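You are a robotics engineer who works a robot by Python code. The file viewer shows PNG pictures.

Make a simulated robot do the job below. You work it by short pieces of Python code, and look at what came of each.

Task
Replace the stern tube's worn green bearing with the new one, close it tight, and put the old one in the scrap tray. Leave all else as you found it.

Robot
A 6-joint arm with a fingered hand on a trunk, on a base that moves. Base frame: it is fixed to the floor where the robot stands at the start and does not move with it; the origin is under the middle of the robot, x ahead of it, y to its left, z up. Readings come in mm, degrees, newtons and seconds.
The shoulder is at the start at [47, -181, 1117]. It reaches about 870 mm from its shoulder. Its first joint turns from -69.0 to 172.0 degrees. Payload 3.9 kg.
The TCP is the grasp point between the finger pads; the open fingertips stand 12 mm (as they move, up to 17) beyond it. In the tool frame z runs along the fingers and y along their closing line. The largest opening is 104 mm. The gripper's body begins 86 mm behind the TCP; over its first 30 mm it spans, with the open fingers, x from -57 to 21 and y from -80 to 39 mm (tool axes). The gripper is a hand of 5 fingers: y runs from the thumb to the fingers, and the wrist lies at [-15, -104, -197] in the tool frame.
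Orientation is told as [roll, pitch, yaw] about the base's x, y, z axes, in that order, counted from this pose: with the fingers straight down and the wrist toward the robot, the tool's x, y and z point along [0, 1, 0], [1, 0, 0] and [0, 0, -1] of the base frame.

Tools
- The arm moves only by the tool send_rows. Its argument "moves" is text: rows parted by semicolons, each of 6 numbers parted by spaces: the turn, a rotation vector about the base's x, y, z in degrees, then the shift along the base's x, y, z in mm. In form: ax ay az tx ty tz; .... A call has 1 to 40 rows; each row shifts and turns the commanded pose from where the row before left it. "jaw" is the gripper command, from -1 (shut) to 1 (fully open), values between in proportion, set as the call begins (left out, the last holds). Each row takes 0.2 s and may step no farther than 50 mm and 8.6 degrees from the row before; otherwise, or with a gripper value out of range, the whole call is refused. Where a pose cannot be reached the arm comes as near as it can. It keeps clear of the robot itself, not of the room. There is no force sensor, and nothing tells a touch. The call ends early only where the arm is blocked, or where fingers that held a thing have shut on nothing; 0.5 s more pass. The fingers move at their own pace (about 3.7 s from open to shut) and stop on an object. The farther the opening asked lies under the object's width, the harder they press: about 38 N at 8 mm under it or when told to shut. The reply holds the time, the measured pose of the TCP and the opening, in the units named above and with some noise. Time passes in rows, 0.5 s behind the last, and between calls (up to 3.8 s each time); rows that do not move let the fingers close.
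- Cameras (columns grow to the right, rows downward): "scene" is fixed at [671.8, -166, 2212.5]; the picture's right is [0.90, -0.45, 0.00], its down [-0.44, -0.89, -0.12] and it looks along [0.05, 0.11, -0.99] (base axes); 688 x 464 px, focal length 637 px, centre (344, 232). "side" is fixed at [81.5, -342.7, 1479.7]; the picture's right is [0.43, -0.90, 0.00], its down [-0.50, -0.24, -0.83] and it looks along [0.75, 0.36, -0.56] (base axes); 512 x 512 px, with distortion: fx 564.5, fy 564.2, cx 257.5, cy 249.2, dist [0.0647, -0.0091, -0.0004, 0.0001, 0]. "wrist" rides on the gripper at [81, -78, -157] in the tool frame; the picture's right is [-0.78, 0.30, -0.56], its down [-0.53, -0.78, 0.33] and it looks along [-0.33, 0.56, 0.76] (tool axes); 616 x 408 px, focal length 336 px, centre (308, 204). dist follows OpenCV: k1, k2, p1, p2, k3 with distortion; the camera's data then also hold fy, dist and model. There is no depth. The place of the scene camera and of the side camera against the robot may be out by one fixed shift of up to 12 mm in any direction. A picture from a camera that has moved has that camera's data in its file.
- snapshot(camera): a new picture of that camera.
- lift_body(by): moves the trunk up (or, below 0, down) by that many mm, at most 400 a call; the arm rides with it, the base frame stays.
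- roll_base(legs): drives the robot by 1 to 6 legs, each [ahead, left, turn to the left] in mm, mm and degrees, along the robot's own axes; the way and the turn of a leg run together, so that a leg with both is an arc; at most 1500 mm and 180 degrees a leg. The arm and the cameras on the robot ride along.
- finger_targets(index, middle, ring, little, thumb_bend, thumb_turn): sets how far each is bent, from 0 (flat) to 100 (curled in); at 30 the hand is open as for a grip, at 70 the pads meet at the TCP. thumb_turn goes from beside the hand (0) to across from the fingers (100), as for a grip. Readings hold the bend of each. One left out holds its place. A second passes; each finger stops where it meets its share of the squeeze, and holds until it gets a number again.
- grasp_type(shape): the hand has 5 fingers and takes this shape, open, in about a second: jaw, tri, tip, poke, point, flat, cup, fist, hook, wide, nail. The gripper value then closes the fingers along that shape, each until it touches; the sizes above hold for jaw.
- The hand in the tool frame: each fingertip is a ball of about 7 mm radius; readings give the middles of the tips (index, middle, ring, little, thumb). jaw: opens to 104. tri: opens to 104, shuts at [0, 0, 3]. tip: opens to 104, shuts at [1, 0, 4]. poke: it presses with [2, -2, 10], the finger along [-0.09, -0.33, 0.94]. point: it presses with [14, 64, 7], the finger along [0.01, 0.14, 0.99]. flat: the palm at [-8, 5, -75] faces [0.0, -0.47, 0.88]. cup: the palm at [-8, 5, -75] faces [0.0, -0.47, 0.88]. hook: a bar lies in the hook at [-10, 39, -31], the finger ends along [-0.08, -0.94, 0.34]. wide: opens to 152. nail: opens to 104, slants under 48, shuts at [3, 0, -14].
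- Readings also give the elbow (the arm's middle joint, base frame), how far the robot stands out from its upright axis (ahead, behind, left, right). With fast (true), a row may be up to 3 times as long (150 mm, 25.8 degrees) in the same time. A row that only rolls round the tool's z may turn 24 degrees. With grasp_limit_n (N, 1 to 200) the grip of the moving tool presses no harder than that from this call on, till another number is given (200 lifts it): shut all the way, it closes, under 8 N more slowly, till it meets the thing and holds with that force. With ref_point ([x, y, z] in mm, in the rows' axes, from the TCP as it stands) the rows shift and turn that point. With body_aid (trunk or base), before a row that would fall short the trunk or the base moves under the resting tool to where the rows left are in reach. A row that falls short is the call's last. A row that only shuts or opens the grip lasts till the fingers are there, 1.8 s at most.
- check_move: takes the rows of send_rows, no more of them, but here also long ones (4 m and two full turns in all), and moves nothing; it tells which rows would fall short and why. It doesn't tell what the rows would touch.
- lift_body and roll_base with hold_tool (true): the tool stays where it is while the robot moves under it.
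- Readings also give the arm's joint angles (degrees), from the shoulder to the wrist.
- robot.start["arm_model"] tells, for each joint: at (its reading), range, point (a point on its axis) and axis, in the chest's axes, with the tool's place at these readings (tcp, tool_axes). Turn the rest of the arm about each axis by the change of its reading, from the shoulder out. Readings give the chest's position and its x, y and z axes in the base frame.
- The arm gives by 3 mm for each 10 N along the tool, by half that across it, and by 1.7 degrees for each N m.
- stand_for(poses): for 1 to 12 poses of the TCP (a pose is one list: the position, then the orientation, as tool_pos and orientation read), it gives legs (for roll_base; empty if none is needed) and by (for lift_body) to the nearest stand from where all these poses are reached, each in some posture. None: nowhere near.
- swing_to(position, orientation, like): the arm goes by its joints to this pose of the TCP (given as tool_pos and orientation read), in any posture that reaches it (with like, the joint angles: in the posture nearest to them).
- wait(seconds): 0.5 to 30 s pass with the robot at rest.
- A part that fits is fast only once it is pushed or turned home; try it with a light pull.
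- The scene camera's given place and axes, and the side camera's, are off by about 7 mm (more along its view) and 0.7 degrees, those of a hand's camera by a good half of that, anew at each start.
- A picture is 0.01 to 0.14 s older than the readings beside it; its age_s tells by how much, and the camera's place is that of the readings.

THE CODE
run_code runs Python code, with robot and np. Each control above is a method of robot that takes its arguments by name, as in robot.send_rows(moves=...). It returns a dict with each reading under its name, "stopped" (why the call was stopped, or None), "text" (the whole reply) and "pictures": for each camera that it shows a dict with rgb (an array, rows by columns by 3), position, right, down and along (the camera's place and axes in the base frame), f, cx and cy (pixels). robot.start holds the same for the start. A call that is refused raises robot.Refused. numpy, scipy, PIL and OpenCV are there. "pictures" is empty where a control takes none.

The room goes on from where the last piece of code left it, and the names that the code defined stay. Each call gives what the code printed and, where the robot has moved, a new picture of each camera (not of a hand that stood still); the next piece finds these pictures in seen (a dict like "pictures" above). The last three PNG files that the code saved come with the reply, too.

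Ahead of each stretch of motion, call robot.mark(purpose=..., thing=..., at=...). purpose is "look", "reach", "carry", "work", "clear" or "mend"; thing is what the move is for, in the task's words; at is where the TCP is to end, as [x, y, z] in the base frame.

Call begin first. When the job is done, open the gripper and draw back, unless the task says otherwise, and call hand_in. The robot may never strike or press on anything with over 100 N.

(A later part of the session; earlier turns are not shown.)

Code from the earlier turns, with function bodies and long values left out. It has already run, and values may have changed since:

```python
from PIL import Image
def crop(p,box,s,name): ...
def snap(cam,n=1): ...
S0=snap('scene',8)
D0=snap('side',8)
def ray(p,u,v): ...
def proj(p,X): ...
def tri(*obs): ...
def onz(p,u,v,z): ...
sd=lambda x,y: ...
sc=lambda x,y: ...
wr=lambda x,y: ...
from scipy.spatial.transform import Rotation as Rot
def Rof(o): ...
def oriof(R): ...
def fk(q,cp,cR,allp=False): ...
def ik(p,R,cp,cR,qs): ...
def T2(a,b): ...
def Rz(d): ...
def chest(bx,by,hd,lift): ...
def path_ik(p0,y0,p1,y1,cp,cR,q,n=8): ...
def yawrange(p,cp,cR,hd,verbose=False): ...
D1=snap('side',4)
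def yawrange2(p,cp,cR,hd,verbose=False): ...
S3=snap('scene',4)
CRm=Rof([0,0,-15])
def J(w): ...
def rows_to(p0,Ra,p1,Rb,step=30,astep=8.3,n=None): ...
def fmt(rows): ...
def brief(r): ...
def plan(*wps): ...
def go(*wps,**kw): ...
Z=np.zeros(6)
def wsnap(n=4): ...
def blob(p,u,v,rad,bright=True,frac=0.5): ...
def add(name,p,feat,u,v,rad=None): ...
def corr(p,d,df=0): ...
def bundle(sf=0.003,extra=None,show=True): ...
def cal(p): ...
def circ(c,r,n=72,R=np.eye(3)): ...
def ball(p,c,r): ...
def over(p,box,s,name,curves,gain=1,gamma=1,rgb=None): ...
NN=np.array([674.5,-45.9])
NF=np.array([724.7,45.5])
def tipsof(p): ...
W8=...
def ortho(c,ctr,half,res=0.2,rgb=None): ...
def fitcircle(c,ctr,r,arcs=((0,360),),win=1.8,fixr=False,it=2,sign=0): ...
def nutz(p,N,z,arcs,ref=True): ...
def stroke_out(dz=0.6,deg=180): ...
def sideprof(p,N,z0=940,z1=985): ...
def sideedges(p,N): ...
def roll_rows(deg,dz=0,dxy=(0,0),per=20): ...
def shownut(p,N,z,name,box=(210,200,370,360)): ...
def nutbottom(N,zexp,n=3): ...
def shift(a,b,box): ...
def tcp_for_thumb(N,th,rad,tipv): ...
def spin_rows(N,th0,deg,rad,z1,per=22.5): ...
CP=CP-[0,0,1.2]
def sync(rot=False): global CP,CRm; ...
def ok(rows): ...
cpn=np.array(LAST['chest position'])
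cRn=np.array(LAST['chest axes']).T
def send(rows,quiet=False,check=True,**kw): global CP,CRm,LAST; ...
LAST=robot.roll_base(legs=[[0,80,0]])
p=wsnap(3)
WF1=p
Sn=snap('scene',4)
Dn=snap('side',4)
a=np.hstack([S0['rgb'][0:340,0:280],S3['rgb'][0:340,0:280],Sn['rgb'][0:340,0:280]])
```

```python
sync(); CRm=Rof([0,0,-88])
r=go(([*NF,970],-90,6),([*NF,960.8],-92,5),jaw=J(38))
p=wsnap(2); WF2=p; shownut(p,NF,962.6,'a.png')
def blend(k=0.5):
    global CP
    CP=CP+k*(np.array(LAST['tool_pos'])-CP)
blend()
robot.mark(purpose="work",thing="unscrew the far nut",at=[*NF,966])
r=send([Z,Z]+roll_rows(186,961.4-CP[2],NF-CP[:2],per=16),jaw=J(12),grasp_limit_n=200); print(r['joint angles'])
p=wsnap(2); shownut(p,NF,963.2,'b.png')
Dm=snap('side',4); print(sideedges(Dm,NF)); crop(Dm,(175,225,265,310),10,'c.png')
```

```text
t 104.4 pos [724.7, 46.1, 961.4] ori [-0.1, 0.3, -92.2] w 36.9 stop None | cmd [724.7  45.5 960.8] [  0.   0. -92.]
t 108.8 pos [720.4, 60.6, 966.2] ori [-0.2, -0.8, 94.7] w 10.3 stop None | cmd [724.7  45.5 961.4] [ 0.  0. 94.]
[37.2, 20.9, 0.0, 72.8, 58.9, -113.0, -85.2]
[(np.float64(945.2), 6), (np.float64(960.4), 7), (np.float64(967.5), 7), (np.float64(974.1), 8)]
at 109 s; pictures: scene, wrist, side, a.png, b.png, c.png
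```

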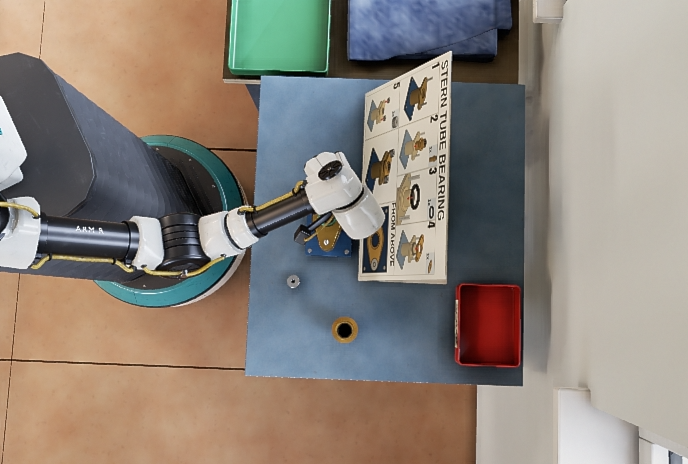

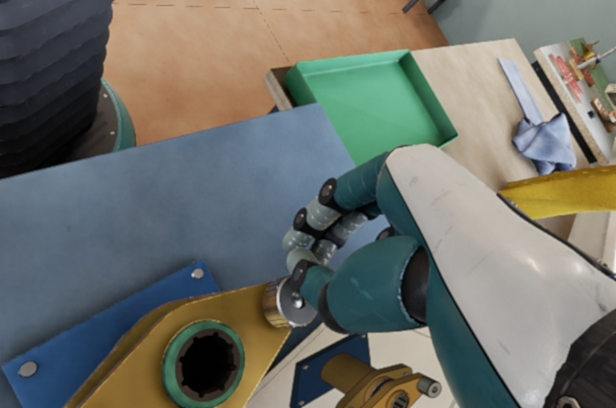

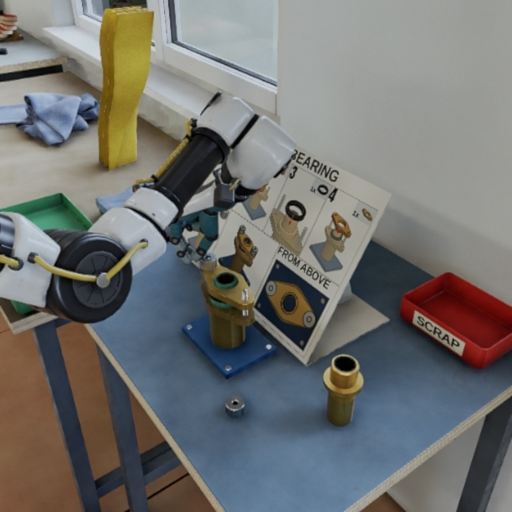

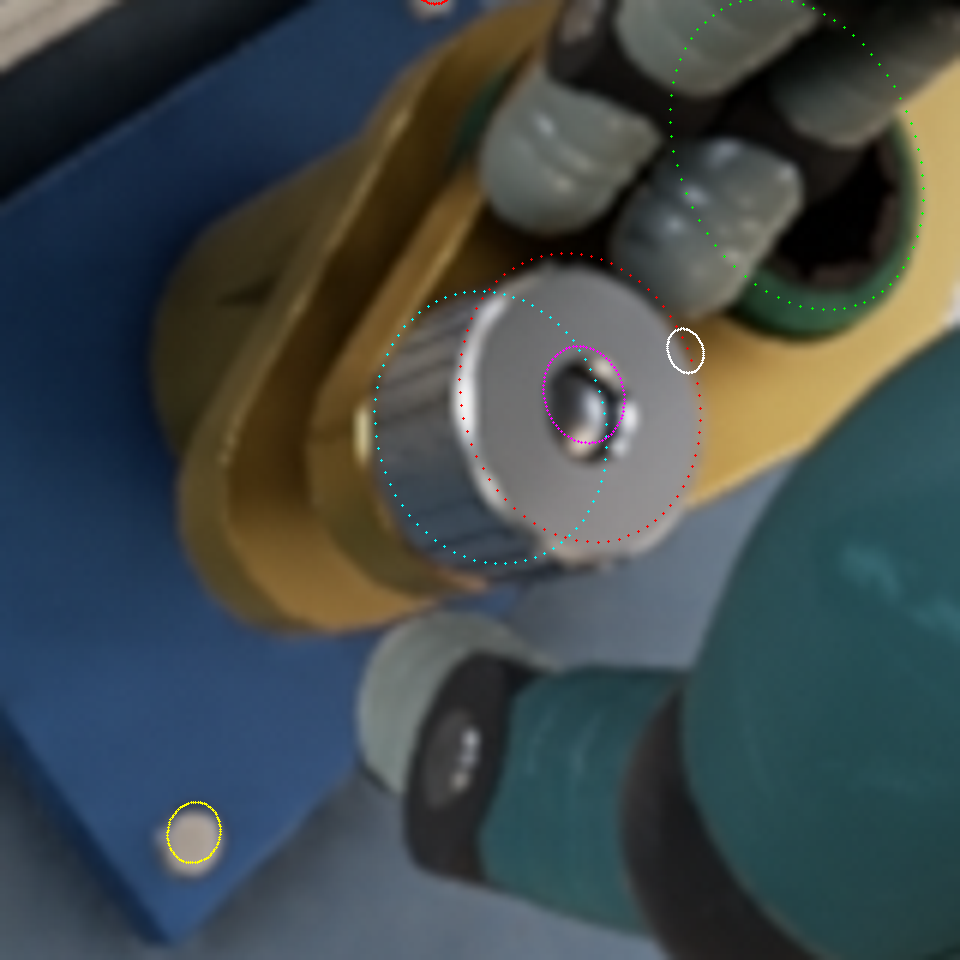

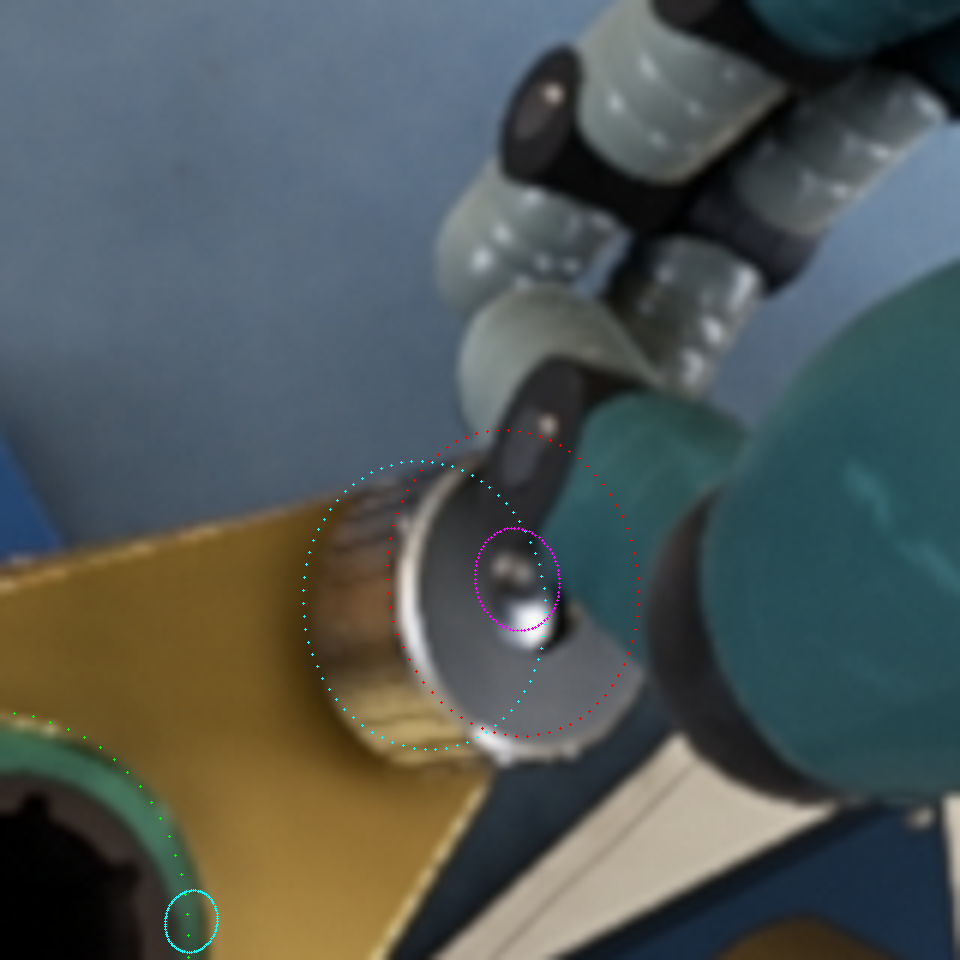

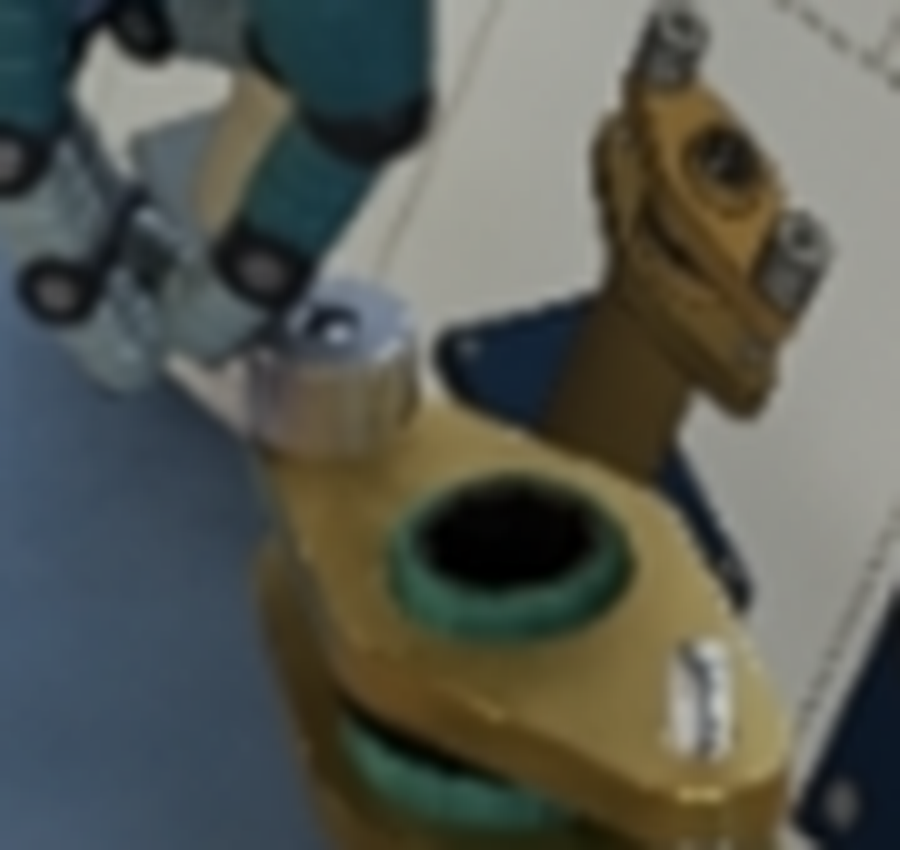

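```python
print(LAST['text'])
robot.mark(purpose="mend",thing="far nut, after the grip slipped",at=[*NF,975])
r=send([np.array([0,0,-2,-2,7,6.]),np.array([0,0,-8,0,3,10.]),np.array([0,0,-8,0,0,4.])]); print(r['text'])
```

```text
t: 108.8
tool_pos: [720.4, 60.6, 966.2]
orientation: [-0.2, -0.8, 94.7]
grip_width: 10.3
shape: tri
bend: [64.0, 65.0, 95.0, 97.0, 78.0, 100.0]
fingertips: [[9.0, 14.4, 4.3], [-9.0, 12.4, 4.0], [-25.3, -6.3, -56.2], [-37.3, -6.6, -62.0], [4.4, 2.5, -2.0]]
joint angles: [37.2, 20.9, 0.0, 72.8, 58.9, -113.0, -85.2]
elbow: [449.0, 43.5, 1116.6]
joints allow a turn about the tool's z of: [210.0, 0.0]
trunk travel left (down, up): [-447.0, 11.0]
robot x, y, heading: [225.0, 341.8, 0.1]
stands out: [559.0, 302.0, 286.0, 439.0]
chest position: [193.3, 345.6, 1343.4]
chest axes: [[1.0, -0.0014, 0.0019], [0.0014, 1.0, -0.0028], [-0.0019, 0.0028, 1.0]]
t 109.9 pos [724.8, 56.3, 981.8] ori [0.1, -0.3, 76.1] w 15.0 stop None | cmd [722.7  55.5 981.4] [ 0.  0. 76.]
t: 109.9
tool_pos: [724.8, 56.3, 981.8]
orientation: [0.1, -0.3, 76.1]
grip_width: 15.0
shape: tri
bend: [65.0, 65.0, 95.0, 96.0, 63.0, 100.0]
fingertips: [[9.1, 12.9, 3.7], [-9.0, 12.4, 4.0], [-24.8, -7.3, -54.7], [-35.3, -7.7, -62.1], [-1.7, -18.9, 4.0]]
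joint angles: [30.7, 24.1, 0.0, 86.5, 60.8, -104.8, -63.8]
elbow: [415.3, 26.4, 1100.0]
joints allow a turn about the tool's z of: [180.0, -10.0]
trunk travel left (down, up): [-447.0, 11.0]
robot x, y, heading: [225.5, 341.1, 0.1]
stands out: [565.0, 302.0, 285.0, 441.0]
chest position: [198.4, 337.3, 1344.1]
chest axes: [[1.0, -0.0021, -0.0016], [0.0021, 1.0, 0.0033], [0.0016, -0.0033, 1.0]]
at 110 s; pictures: scene, wrist, side
```

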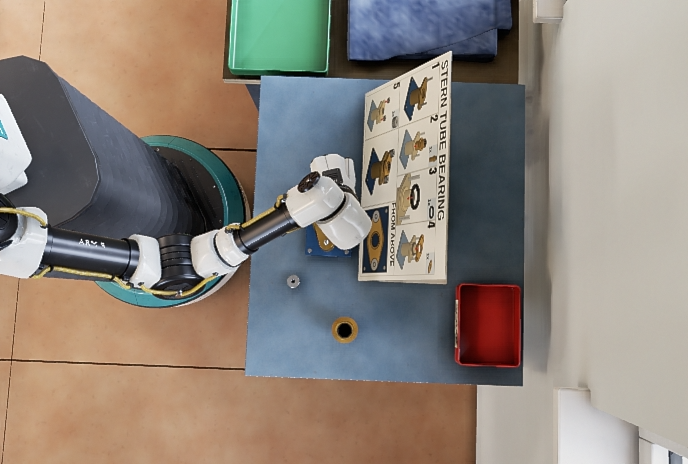

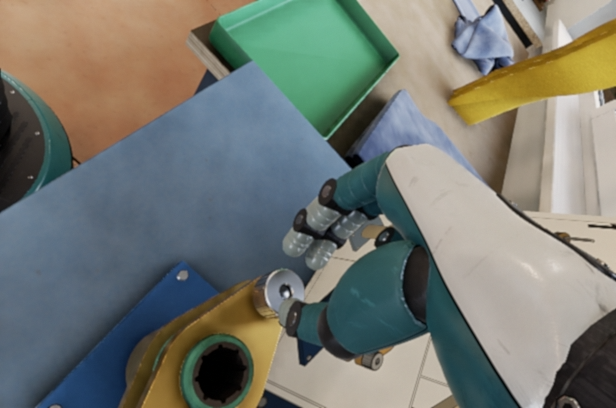

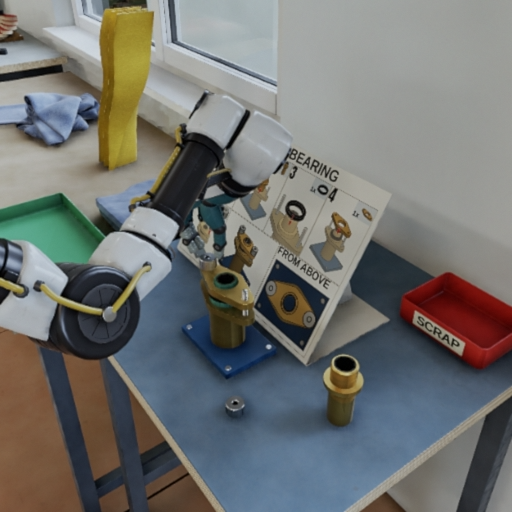

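```python
rows=roll_rows(-136,974-CP[2],NF-CP[:2],per=20)+[np.array([0,0,0,0,0,-z]) for z in (7,5,3.5)]
r=send(rows,jaw=J(40)); print(r['fingertips'])
p=wsnap(3); WF3=p; shownut(p,NF,962.6,'a.png')
```

```text
t 112.7 pos [727.2, 46.5, 958.9] ori [-0.2, 0.0, -60.0] w 37.7 stop None | cmd [724.7  45.5 958.5] [  0.   0. -60.]
[[8.1, 26.6, 3.7], [-8.5, 27.0, 4.0], [-24.8, -7.3, -54.7], [-35.3, -7.7, -62.1], [0.6, -27.3, 3.5]]
at 113 s; pictures: scene, wrist, side, a.png
```

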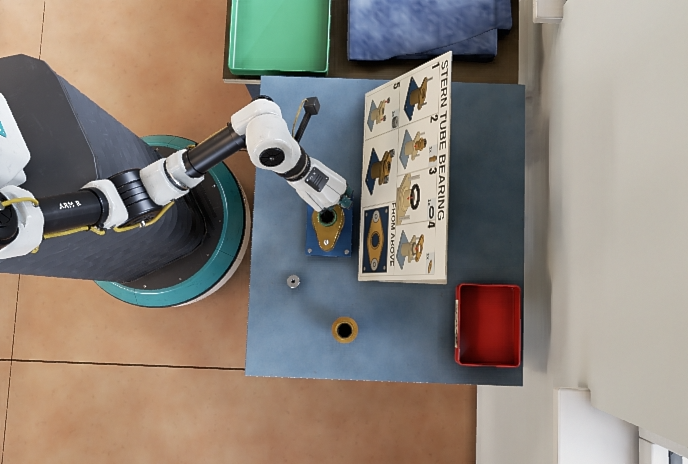

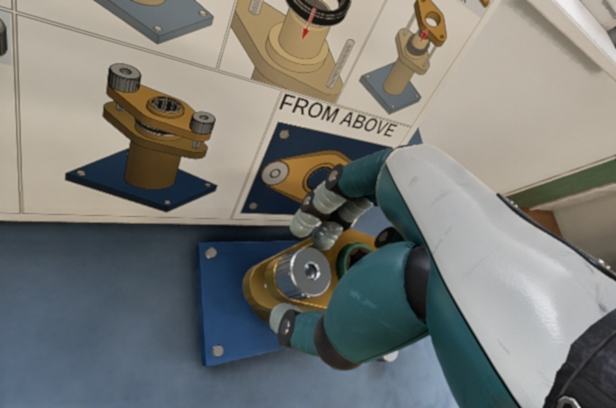

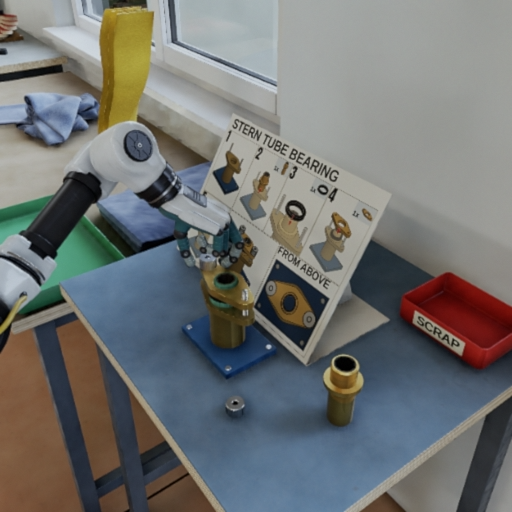

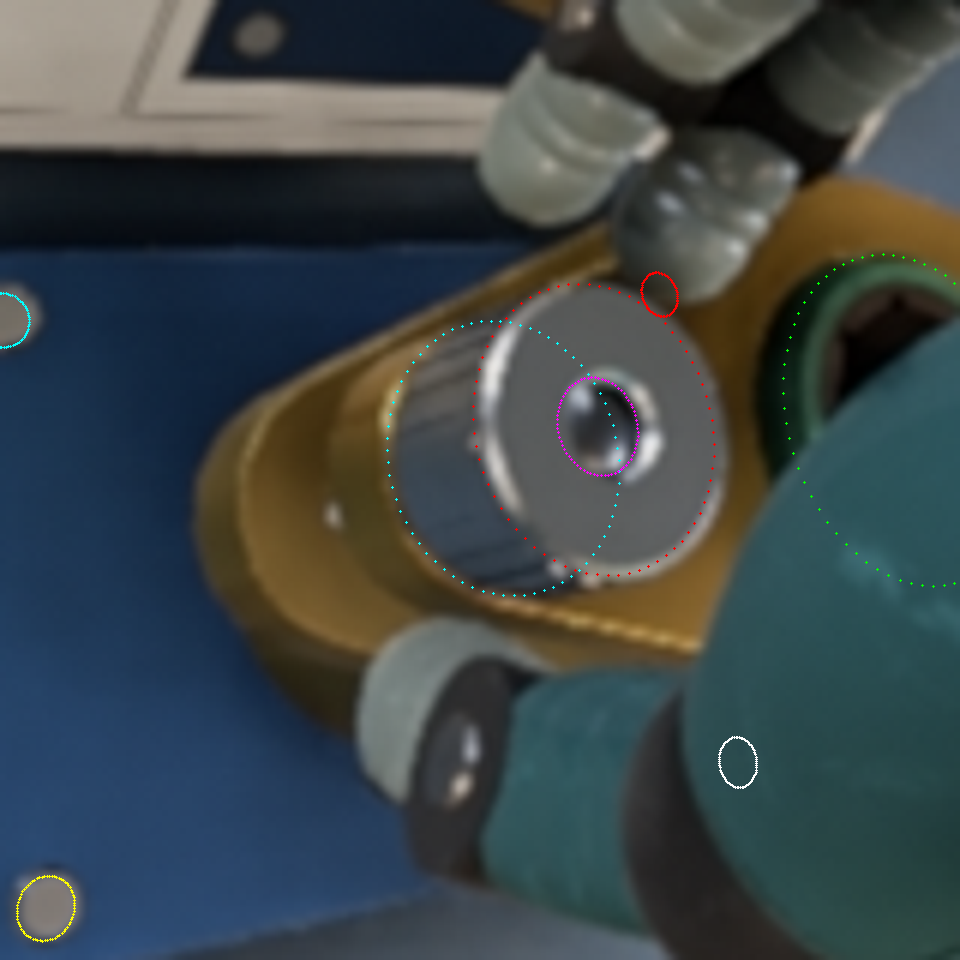

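```python
blend(0.7)
r=send(plan(([*NF,958.5],-60))+[Z]*5,jaw=-1); print(r['fingertips'],r['chest position'])
pa=wsnap(3); shownut(pa,NF,962.6,'a.png')
robot.mark(purpose="work",thing="unscrew the far nut",at=[*NF,964])
r=send([np.array([0,0,5,0,0,0.])]*6); print(r['fingertips'],r['chest position'])
pb=wsnap(3); shownut(pb,NF,962.6,'b.png')
```

```text
t 114.4 pos [724.7, 46.0, 959.1] ori [-0.2, 0.0, -60.0] w 17.1 stop None | cmd [724.7  45.5 958.5] [  0.   0. -60.]
[[9.8, 16.3, 4.2], [-8.2, 16.0, 4.0], [-24.7, -6.9, -61.5], [-36.4, -8.3, -66.3], [-0.6, -17.0, 2.4]] [198.9, 339.5, 1344.0]
t 116.2 pos [722.0, 46.1, 958.1] ori [-0.3, -0.1, -30.2] w 13.4 stop None | cmd [724.7  45.5 958.5] [  0.   0. -30.]
[[16.7, 11.4, 1.8], [-13.7, 13.2, 3.2], [-24.4, -4.5, -65.9], [-37.0, -5.8, -71.1], [6.6, -13.8, 1.7]] [196.5, 338.4, 1343.3]
at 116 s; pictures: scene, wrist, side, a.png, b.png
```

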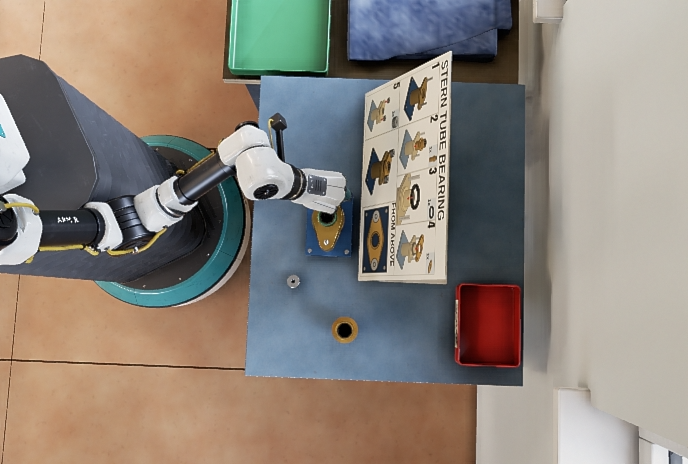

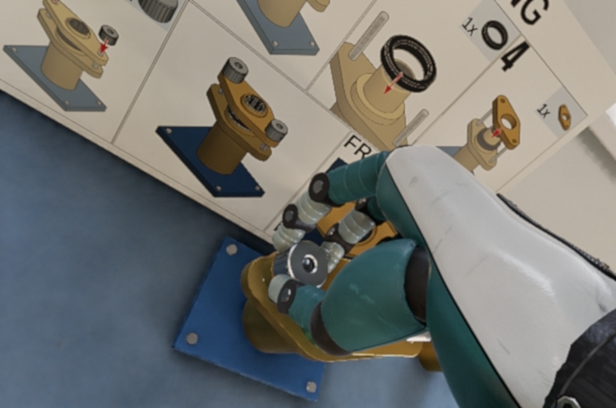

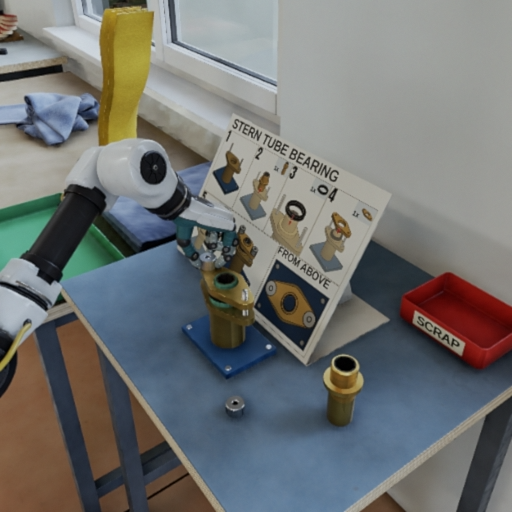

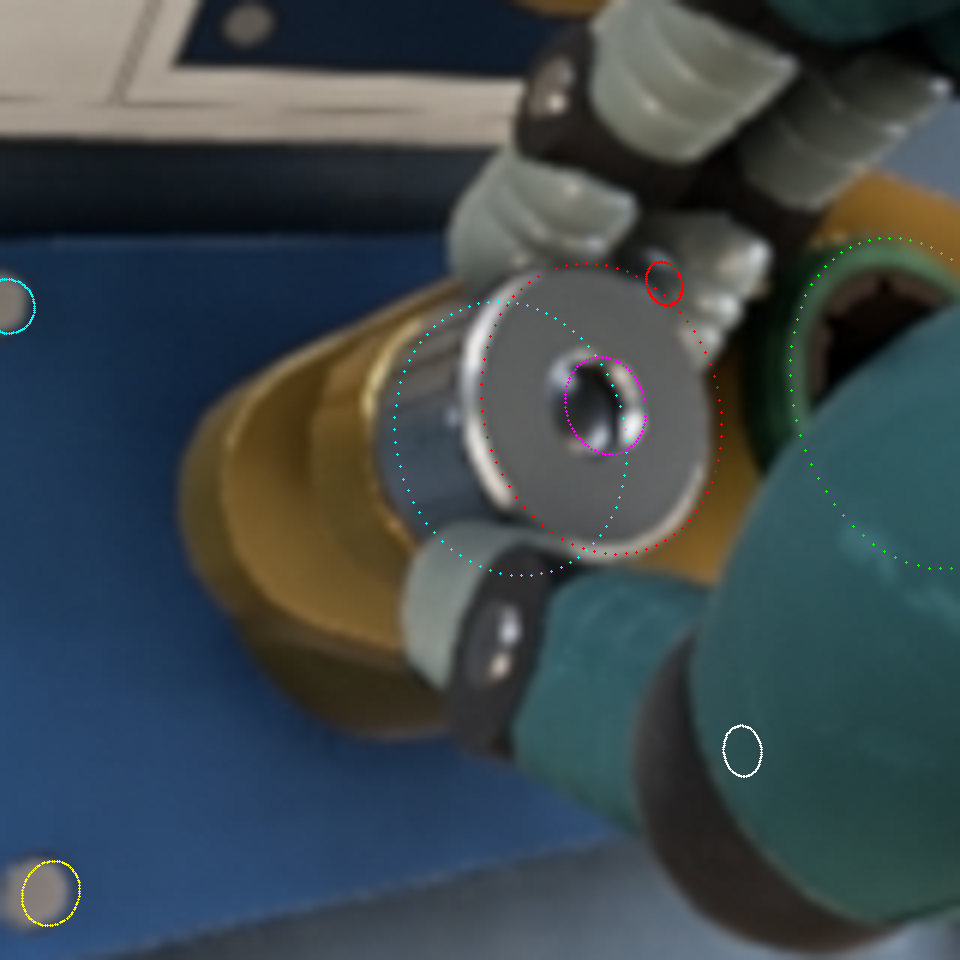

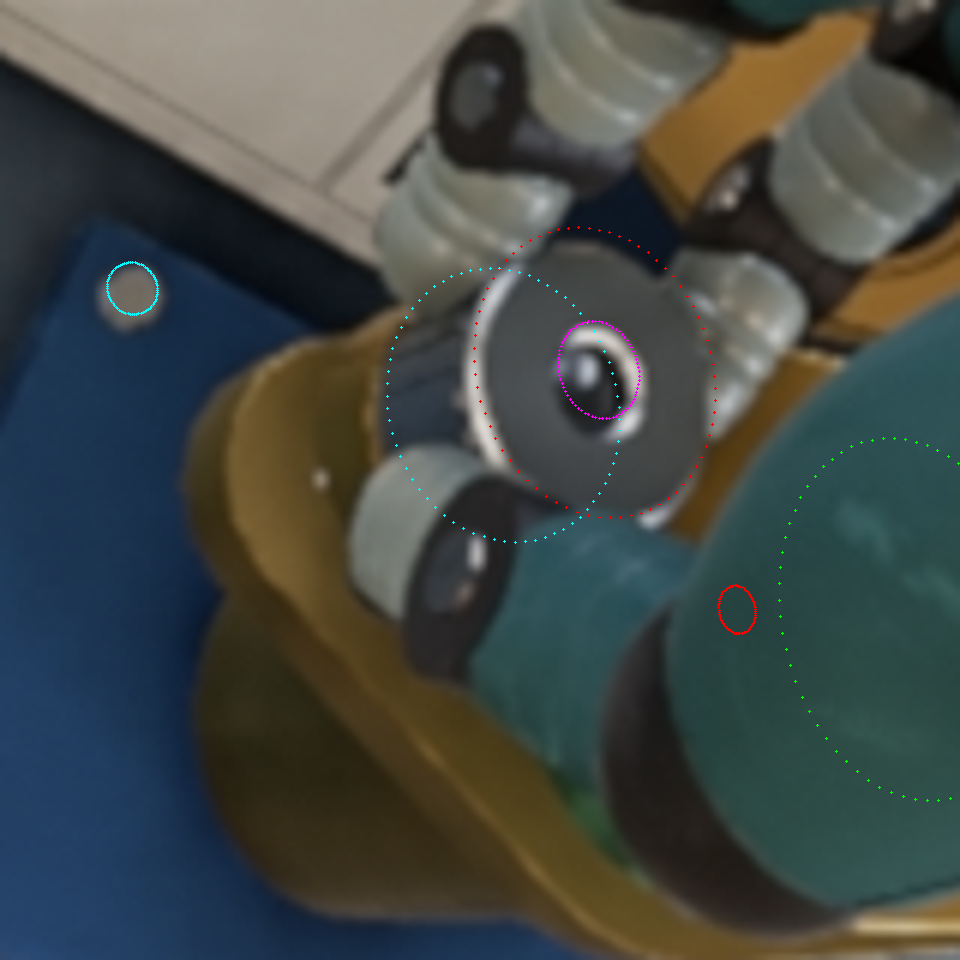

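```python
Dq=snap('side',8)
box=(190,245,225,280)
a=np.hstack([p['rgb'][box[1]:box[3],box[0]:box[2]] for p in (D0,Dm,Dq)]); crop(a,(0,0,105,35),14,'a.png')
for p in (D0,D1,Dn,Dm,Dq): print([(float(a),b) for a,b in sideedges(p,NF)])
ims=[]
for p in (WF1,WF2,WF3,pa,pb):
    c=cal(p); ims.append(np.vstack([ortho(c,[*NF,962.6],20,0.14),ortho(c,[*NF,945],20,0.14)]))
a=np.clip(np.hstack(ims),0,255); Image.fromarray(a.astype(np.uint8)).save('b.png')
print(LAST['text'])
```

```text
[(945.2, 6), (961.8, 16), (973.9, 11)]
[(945.4, 5), (961.7, 17), (973.9, 11)]
[(945.3, 6), (962.2, 16), (974.0, 15)]
[(945.2, 6), (960.4, 7), (967.5, 7), (974.1, 8)]
[(945.2, 8), (962.5, 12), (974.1, 11)]
t: 116.2
tool_pos: [722.0, 46.1, 958.1]
orientation: [-0.3, -0.1, -30.2]
grip_width: 13.4
shape: tri
bend: [66.0, 66.0, 100.0, 100.0, 63.0, 98.0]
fingertips: [[16.7, 11.4, 1.8], [-13.7, 13.2, 3.2], [-24.4, -4.5, -65.9], [-37.0, -5.8, -71.1], [6.6, -13.8, 1.7]]
joint angles: [14.6, 2.4, 0.0, 101.9, -15.7, -83.9, 27.2]
elbow: [348.4, 145.3, 1033.9]
joints allow a turn about the tool's z of: [80.0, -120.0]
trunk travel left (down, up): [-447.0, 11.0]
robot x, y, heading: [225.2, 341.6, 0.1]
stands out: [542.0, 302.0, 285.0, 361.0]
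chest position: [196.5, 338.4, 1343.3]
chest axes: [[1.0, -0.0017, -0.0003], [0.0017, 1.0, 0.002], [0.0003, -0.002, 1.0]]
at 116 s; pictures: a.png, b.png
```

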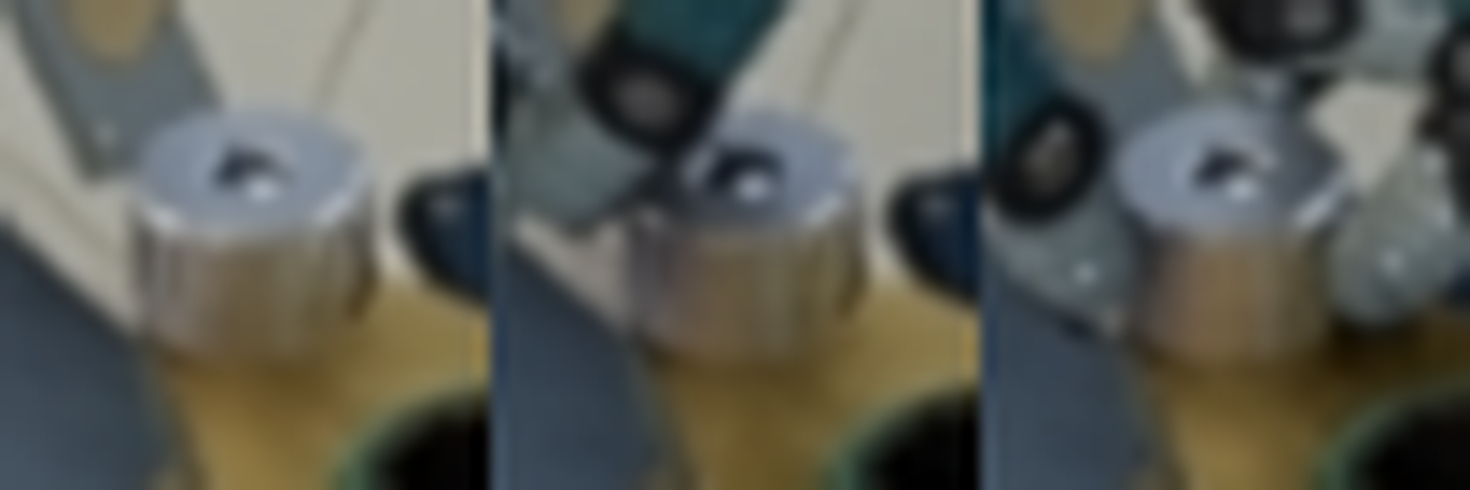

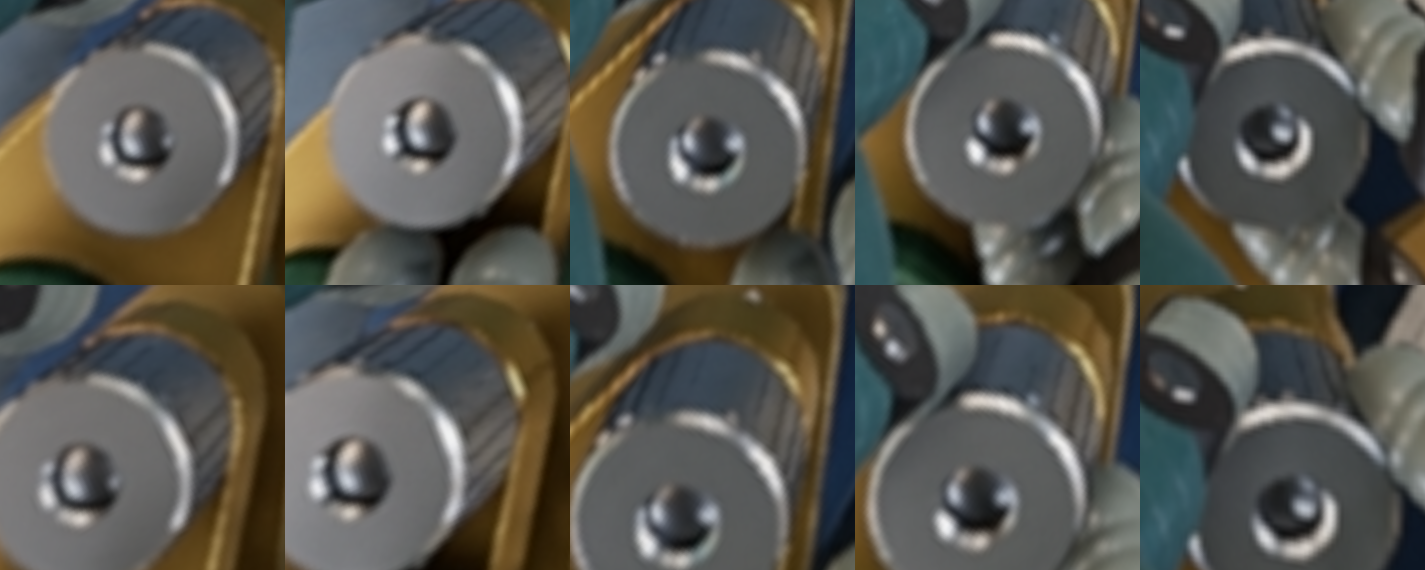

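```python
def angs(r,N):
    R=Rof(r['orientation']); n=R.T@(np.r_[N,0]-np.r_[r['tool_pos'][:2],0]); t=np.array(r['fingertips'])[[0,1,4]]
    d=t[:,:2]-n[:2]; return 'nut in tool',n[:2].round(1),'ang',(np.degrees(np.arctan2(d[:,0],d[:,1]))).round(),'rad',np.linalg.norm(d,axis=1).round(1),t.tolist(),r['bend']
r=send([np.array([0,0,5,0,0,0.])]*2); print(angs(r,NF))
pc=wsnap(3); shownut(pc,NF,962.6,'b.png')
```

```text
t 117.1 pos [726.0, 52.8, 959.2] ori [0.2, 0.0, -19.6] w 14.1 stop None | cmd [724.7  45.5 958.5] [  0.   0. -20.]
('nut in tool', array([-7.3,  1.2]), 'ang', array([  59.,   -0., -166.]), 'rad', array([16.5, 17.8, 16.8]), [[6.8, 9.7, 1.2], [-7.4, 19.0, 4.3], [-11.3, -15.1, 1.2]], [70.0, 60.0, 100.0, 100.0, 62.0, 100.0])
at 117 s; pictures: scene, wrist, side, b.png
```

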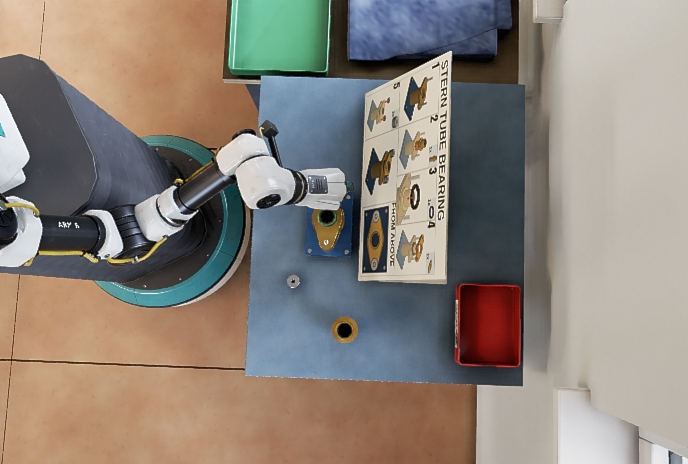

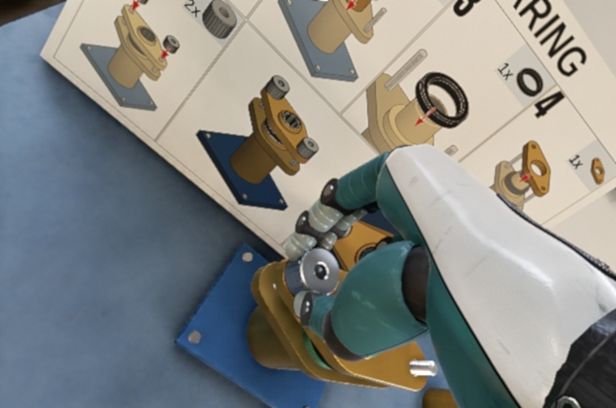

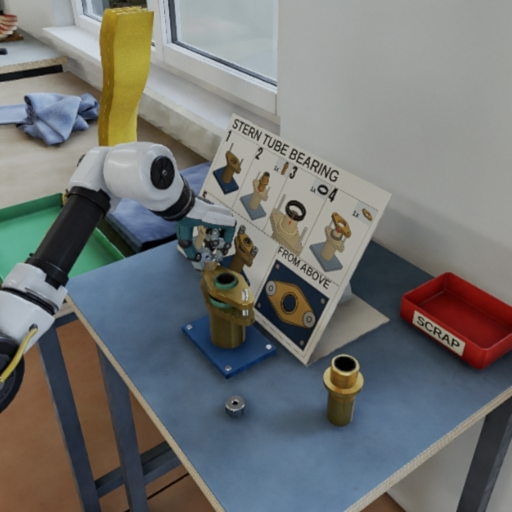

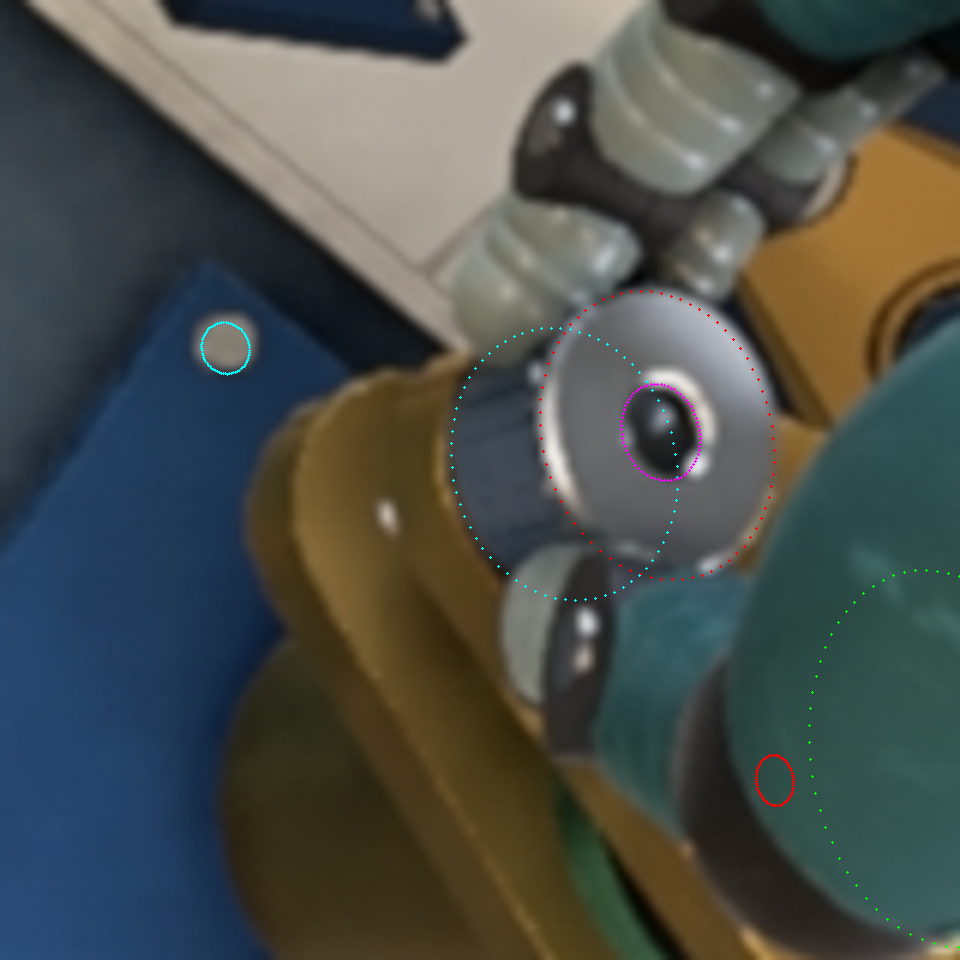

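```python
r=send([Z]+roll_rows(-70,960.5-CP[2],per=18),jaw=J(38)); print(r['fingertips'])
r=send([Z]*2,jaw=J(10),grasp_limit_n=16); print(angs(r,NF))
blend(0.5)
r=send(roll_rows(30,960.5-CP[2],NF-CP[:2],per=8)); print(angs(r,NF))
pc=wsnap(3); shownut(pc,NF,962.6,'b.png')
```

```text
t 119.6 pos [724.6, 45.6, 960.6] ori [0.1, -0.1, -90.2] w 37.6 stop None | cmd [724.7  45.5 960.5] [  0.   0. -90.]
[[8.2, 25.4, 4.2], [-8.6, 25.4, 3.9], [-24.8, -6.2, -55.0], [-37.0, -8.6, -62.1], [-1.0, -26.7, 3.4]]
t 121.1 pos [725.0, 45.4, 960.1] ori [0.0, -0.1, -90.1] w 15.9 stop None | cmd [724.7  45.5 960.5] [  0.   0. -90.]
('nut in tool', array([-0.3, -0.1]), 'ang', array([ 32., -30., 178.]), 'rad', array([17.7, 18.1, 18.5]), [[9.1, 14.9, 4.3], [-9.3, 15.6, 2.9], [0.4, -18.6, 2.8]], [63.0, 64.0, 100.0, 100.0, 62.0, 100.0])
t 122.7 pos [724.8, 45.3, 960.3] ori [-0.3, 0.0, -59.8] w 15.6 stop None | cmd [724.7  45.5 960.5] [  0.   0. -60.]
('nut in tool', array([ 0. , -0.2]), 'ang', array([ 33., -30., 179.]), 'rad', array([17.5, 18.4, 18.4]), [[9.4, 14.5, 4.2], [-9.3, 15.6, 2.9], [0.4, -18.6, 2.8]], [63.0, 64.0, 100.0, 100.0, 62.0, 100.0])
at 123 s; pictures: scene, wrist, side, b.png
```

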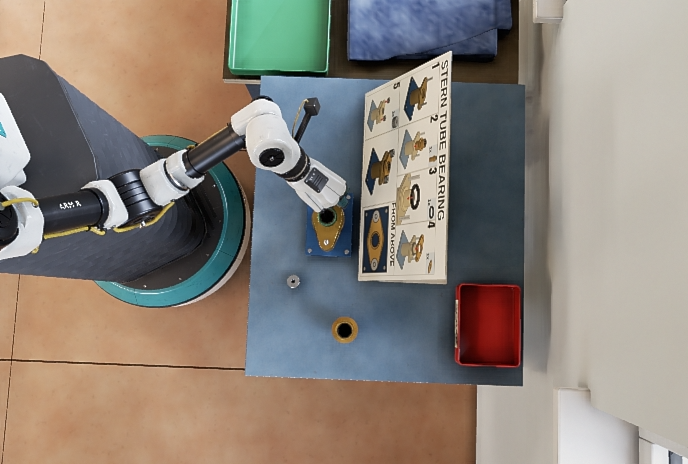

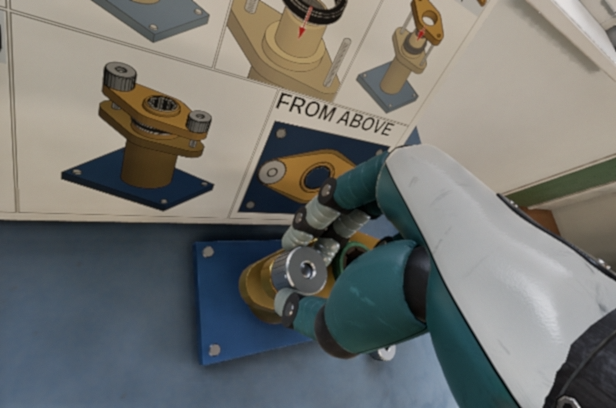

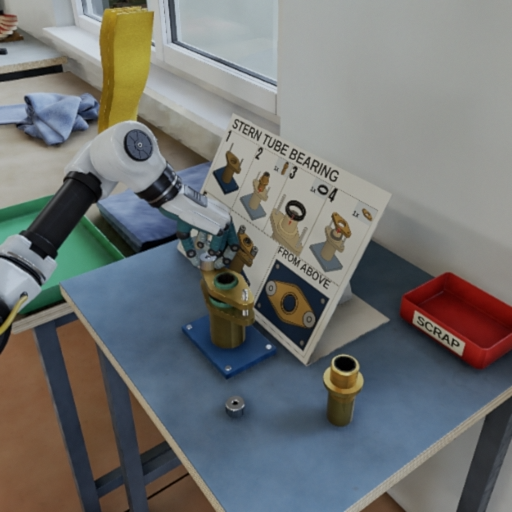

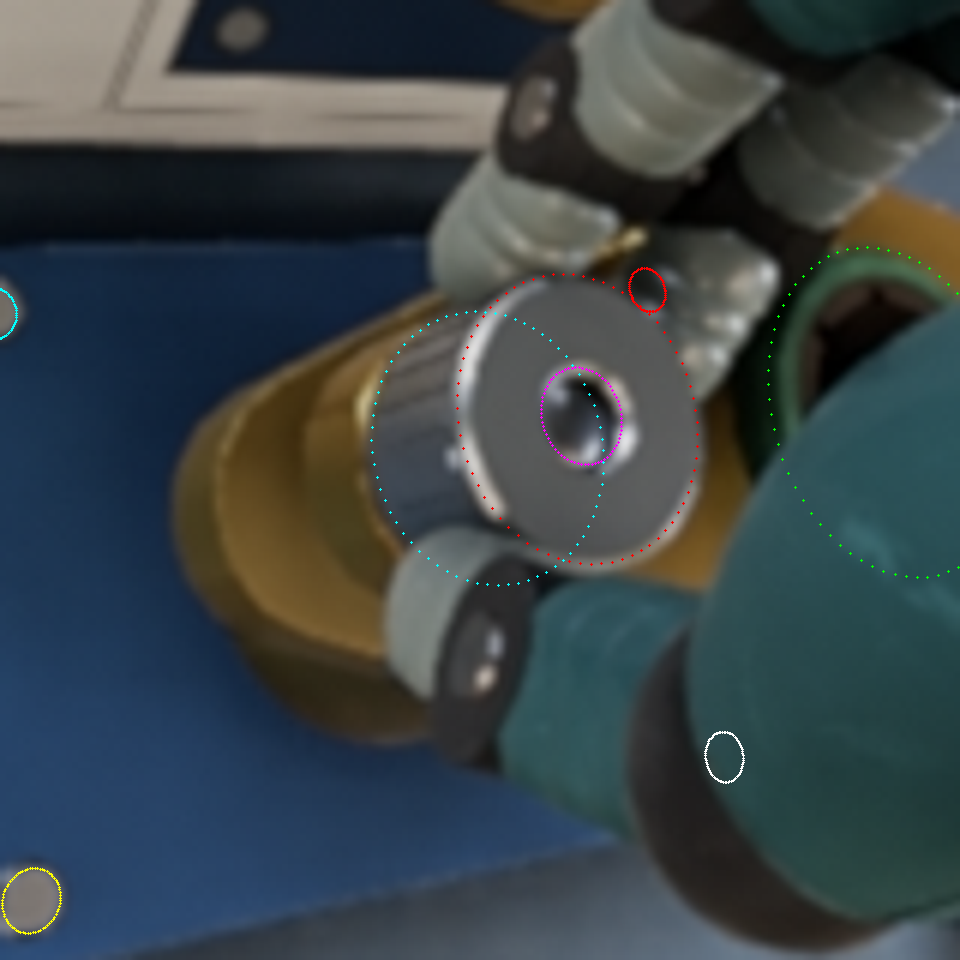

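```python
def gripok(r,N):
    a=angs(r,N); good=np.linalg.norm(a[1])<4.5 and abs(abs(a[3][2])-180)<25 and r['grip_width']>12
    if not good: print('GRIP?',a)
    return good
def edges(N,n=3):
    global Dm
    Dm=snap('side',n); return [(float(a),b) for a,b in sideedges(Dm,N)]
r=send(roll_rows(150,0.6,per=18)); print(angs(r,NF)[:4],edges(NF))
zt=961.1
for i in range(6):
    if not gripok(r,NF): break
    r=send([Z]+roll_rows(-180,zt-CP[2],per=21),jaw=J(38),quiet=True)
    r=send([Z],jaw=J(10),quiet=True); blend(0.5)
    if not gripok(r,NF): break
    zt+=0.62
    r=send(roll_rows(180,zt+(1.5 if i==5 else 0)-CP[2],NF-CP[:2],per=18)); print(i,angs(r,NF)[:4],edges(NF))
pc=wsnap(3); shownut(pc,NF,967,'b.png'); crop(Dm,(175,225,265,310),10,'c.png')
```

```text
t 125.1 pos [724.5, 44.9, 959.8] ori [-0.3, -0.1, 90.1] w 15.8 stop None | cmd [724.7  45.5 961.1] [ 0.  0. 90.]
('nut in tool', array([-0.2,  0.6]), 'ang', array([ 38., -31., 176.])) [(945.7, 12), (973.5, 12), (979.5, 17)]
t 132.6 pos [725.5, 44.2, 961.7] ori [-0.1, -0.3, 90.2] w 20.0 stop None | cmd [724.7  45.5 961.7] [ 0.  0. 90.]
0 ('nut in tool', array([0.8, 1.3]), 'ang', array([  31.,  -34., -177.])) [(946.5, 15), (974.1, 12), (980.8, 15)]
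t 140.1 pos [725.2, 44.9, 960.3] ori [-0.3, -0.2, 89.9] w 21.0 stop None | cmd [724.7  45.5 962.3] [ 0.  0. 90.]
1 ('nut in tool', array([0.5, 0.6]), 'ang', array([ 26., -32., 178.])) [(946.8, 16), (974.4, 15), (981.1, 19)]
t 148.3 pos [725.0, 45.1, 961.8] ori [-0.1, 0.0, 89.6] w 18.8 stop None | cmd [724.7  45.5 963. ] [ 0.  0. 90.]
2 ('nut in tool', array([0.3, 0.4]), 'ang', array([  30.,  -30., -176.])) [(947.6, 17), (975.0, 13), (981.2, 18)]
t 156.5 pos [725.5, 45.4, 963.2] ori [-0.1, -0.1, 89.7] w 19.3 stop None | cmd [724.7  45.5 963.6] [ 0.  0. 90.]
3 ('nut in tool', array([0.8, 0.1]), 'ang', array([  25.,  -30., -178.])) [(948.2, 21), (963.0, 4), (975.3, 17), (982.6, 21)]
t 164.4 pos [725.2, 46.3, 964.1] ori [-0.2, -0.2, 89.8] w 17.0 stop None | cmd [724.7  45.5 964.2] [ 0.  0. 90.]
4 ('nut in tool', array([ 0.5, -0.8]), 'ang', array([  28.,  -31., -178.])) [(948.6, 20), (964.0, 6), (976.2, 9), (983.0, 28)]
t 172.1 pos [726.1, 46.3, 965.1] ori [-0.1, -0.1, 89.7] w 17.9 stop None | cmd [724.7  45.5 966.3] [ 0.  0. 90.]
5 ('nut in tool', array([ 1.4, -0.8]), 'ang', array([  23.,  -31., -174.])) [(949.9, 16), (965.5, 11), (977.0, 12), (983.2, 24)]
at 172 s; pictures: scene, wrist, side, b.png, c.png
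```

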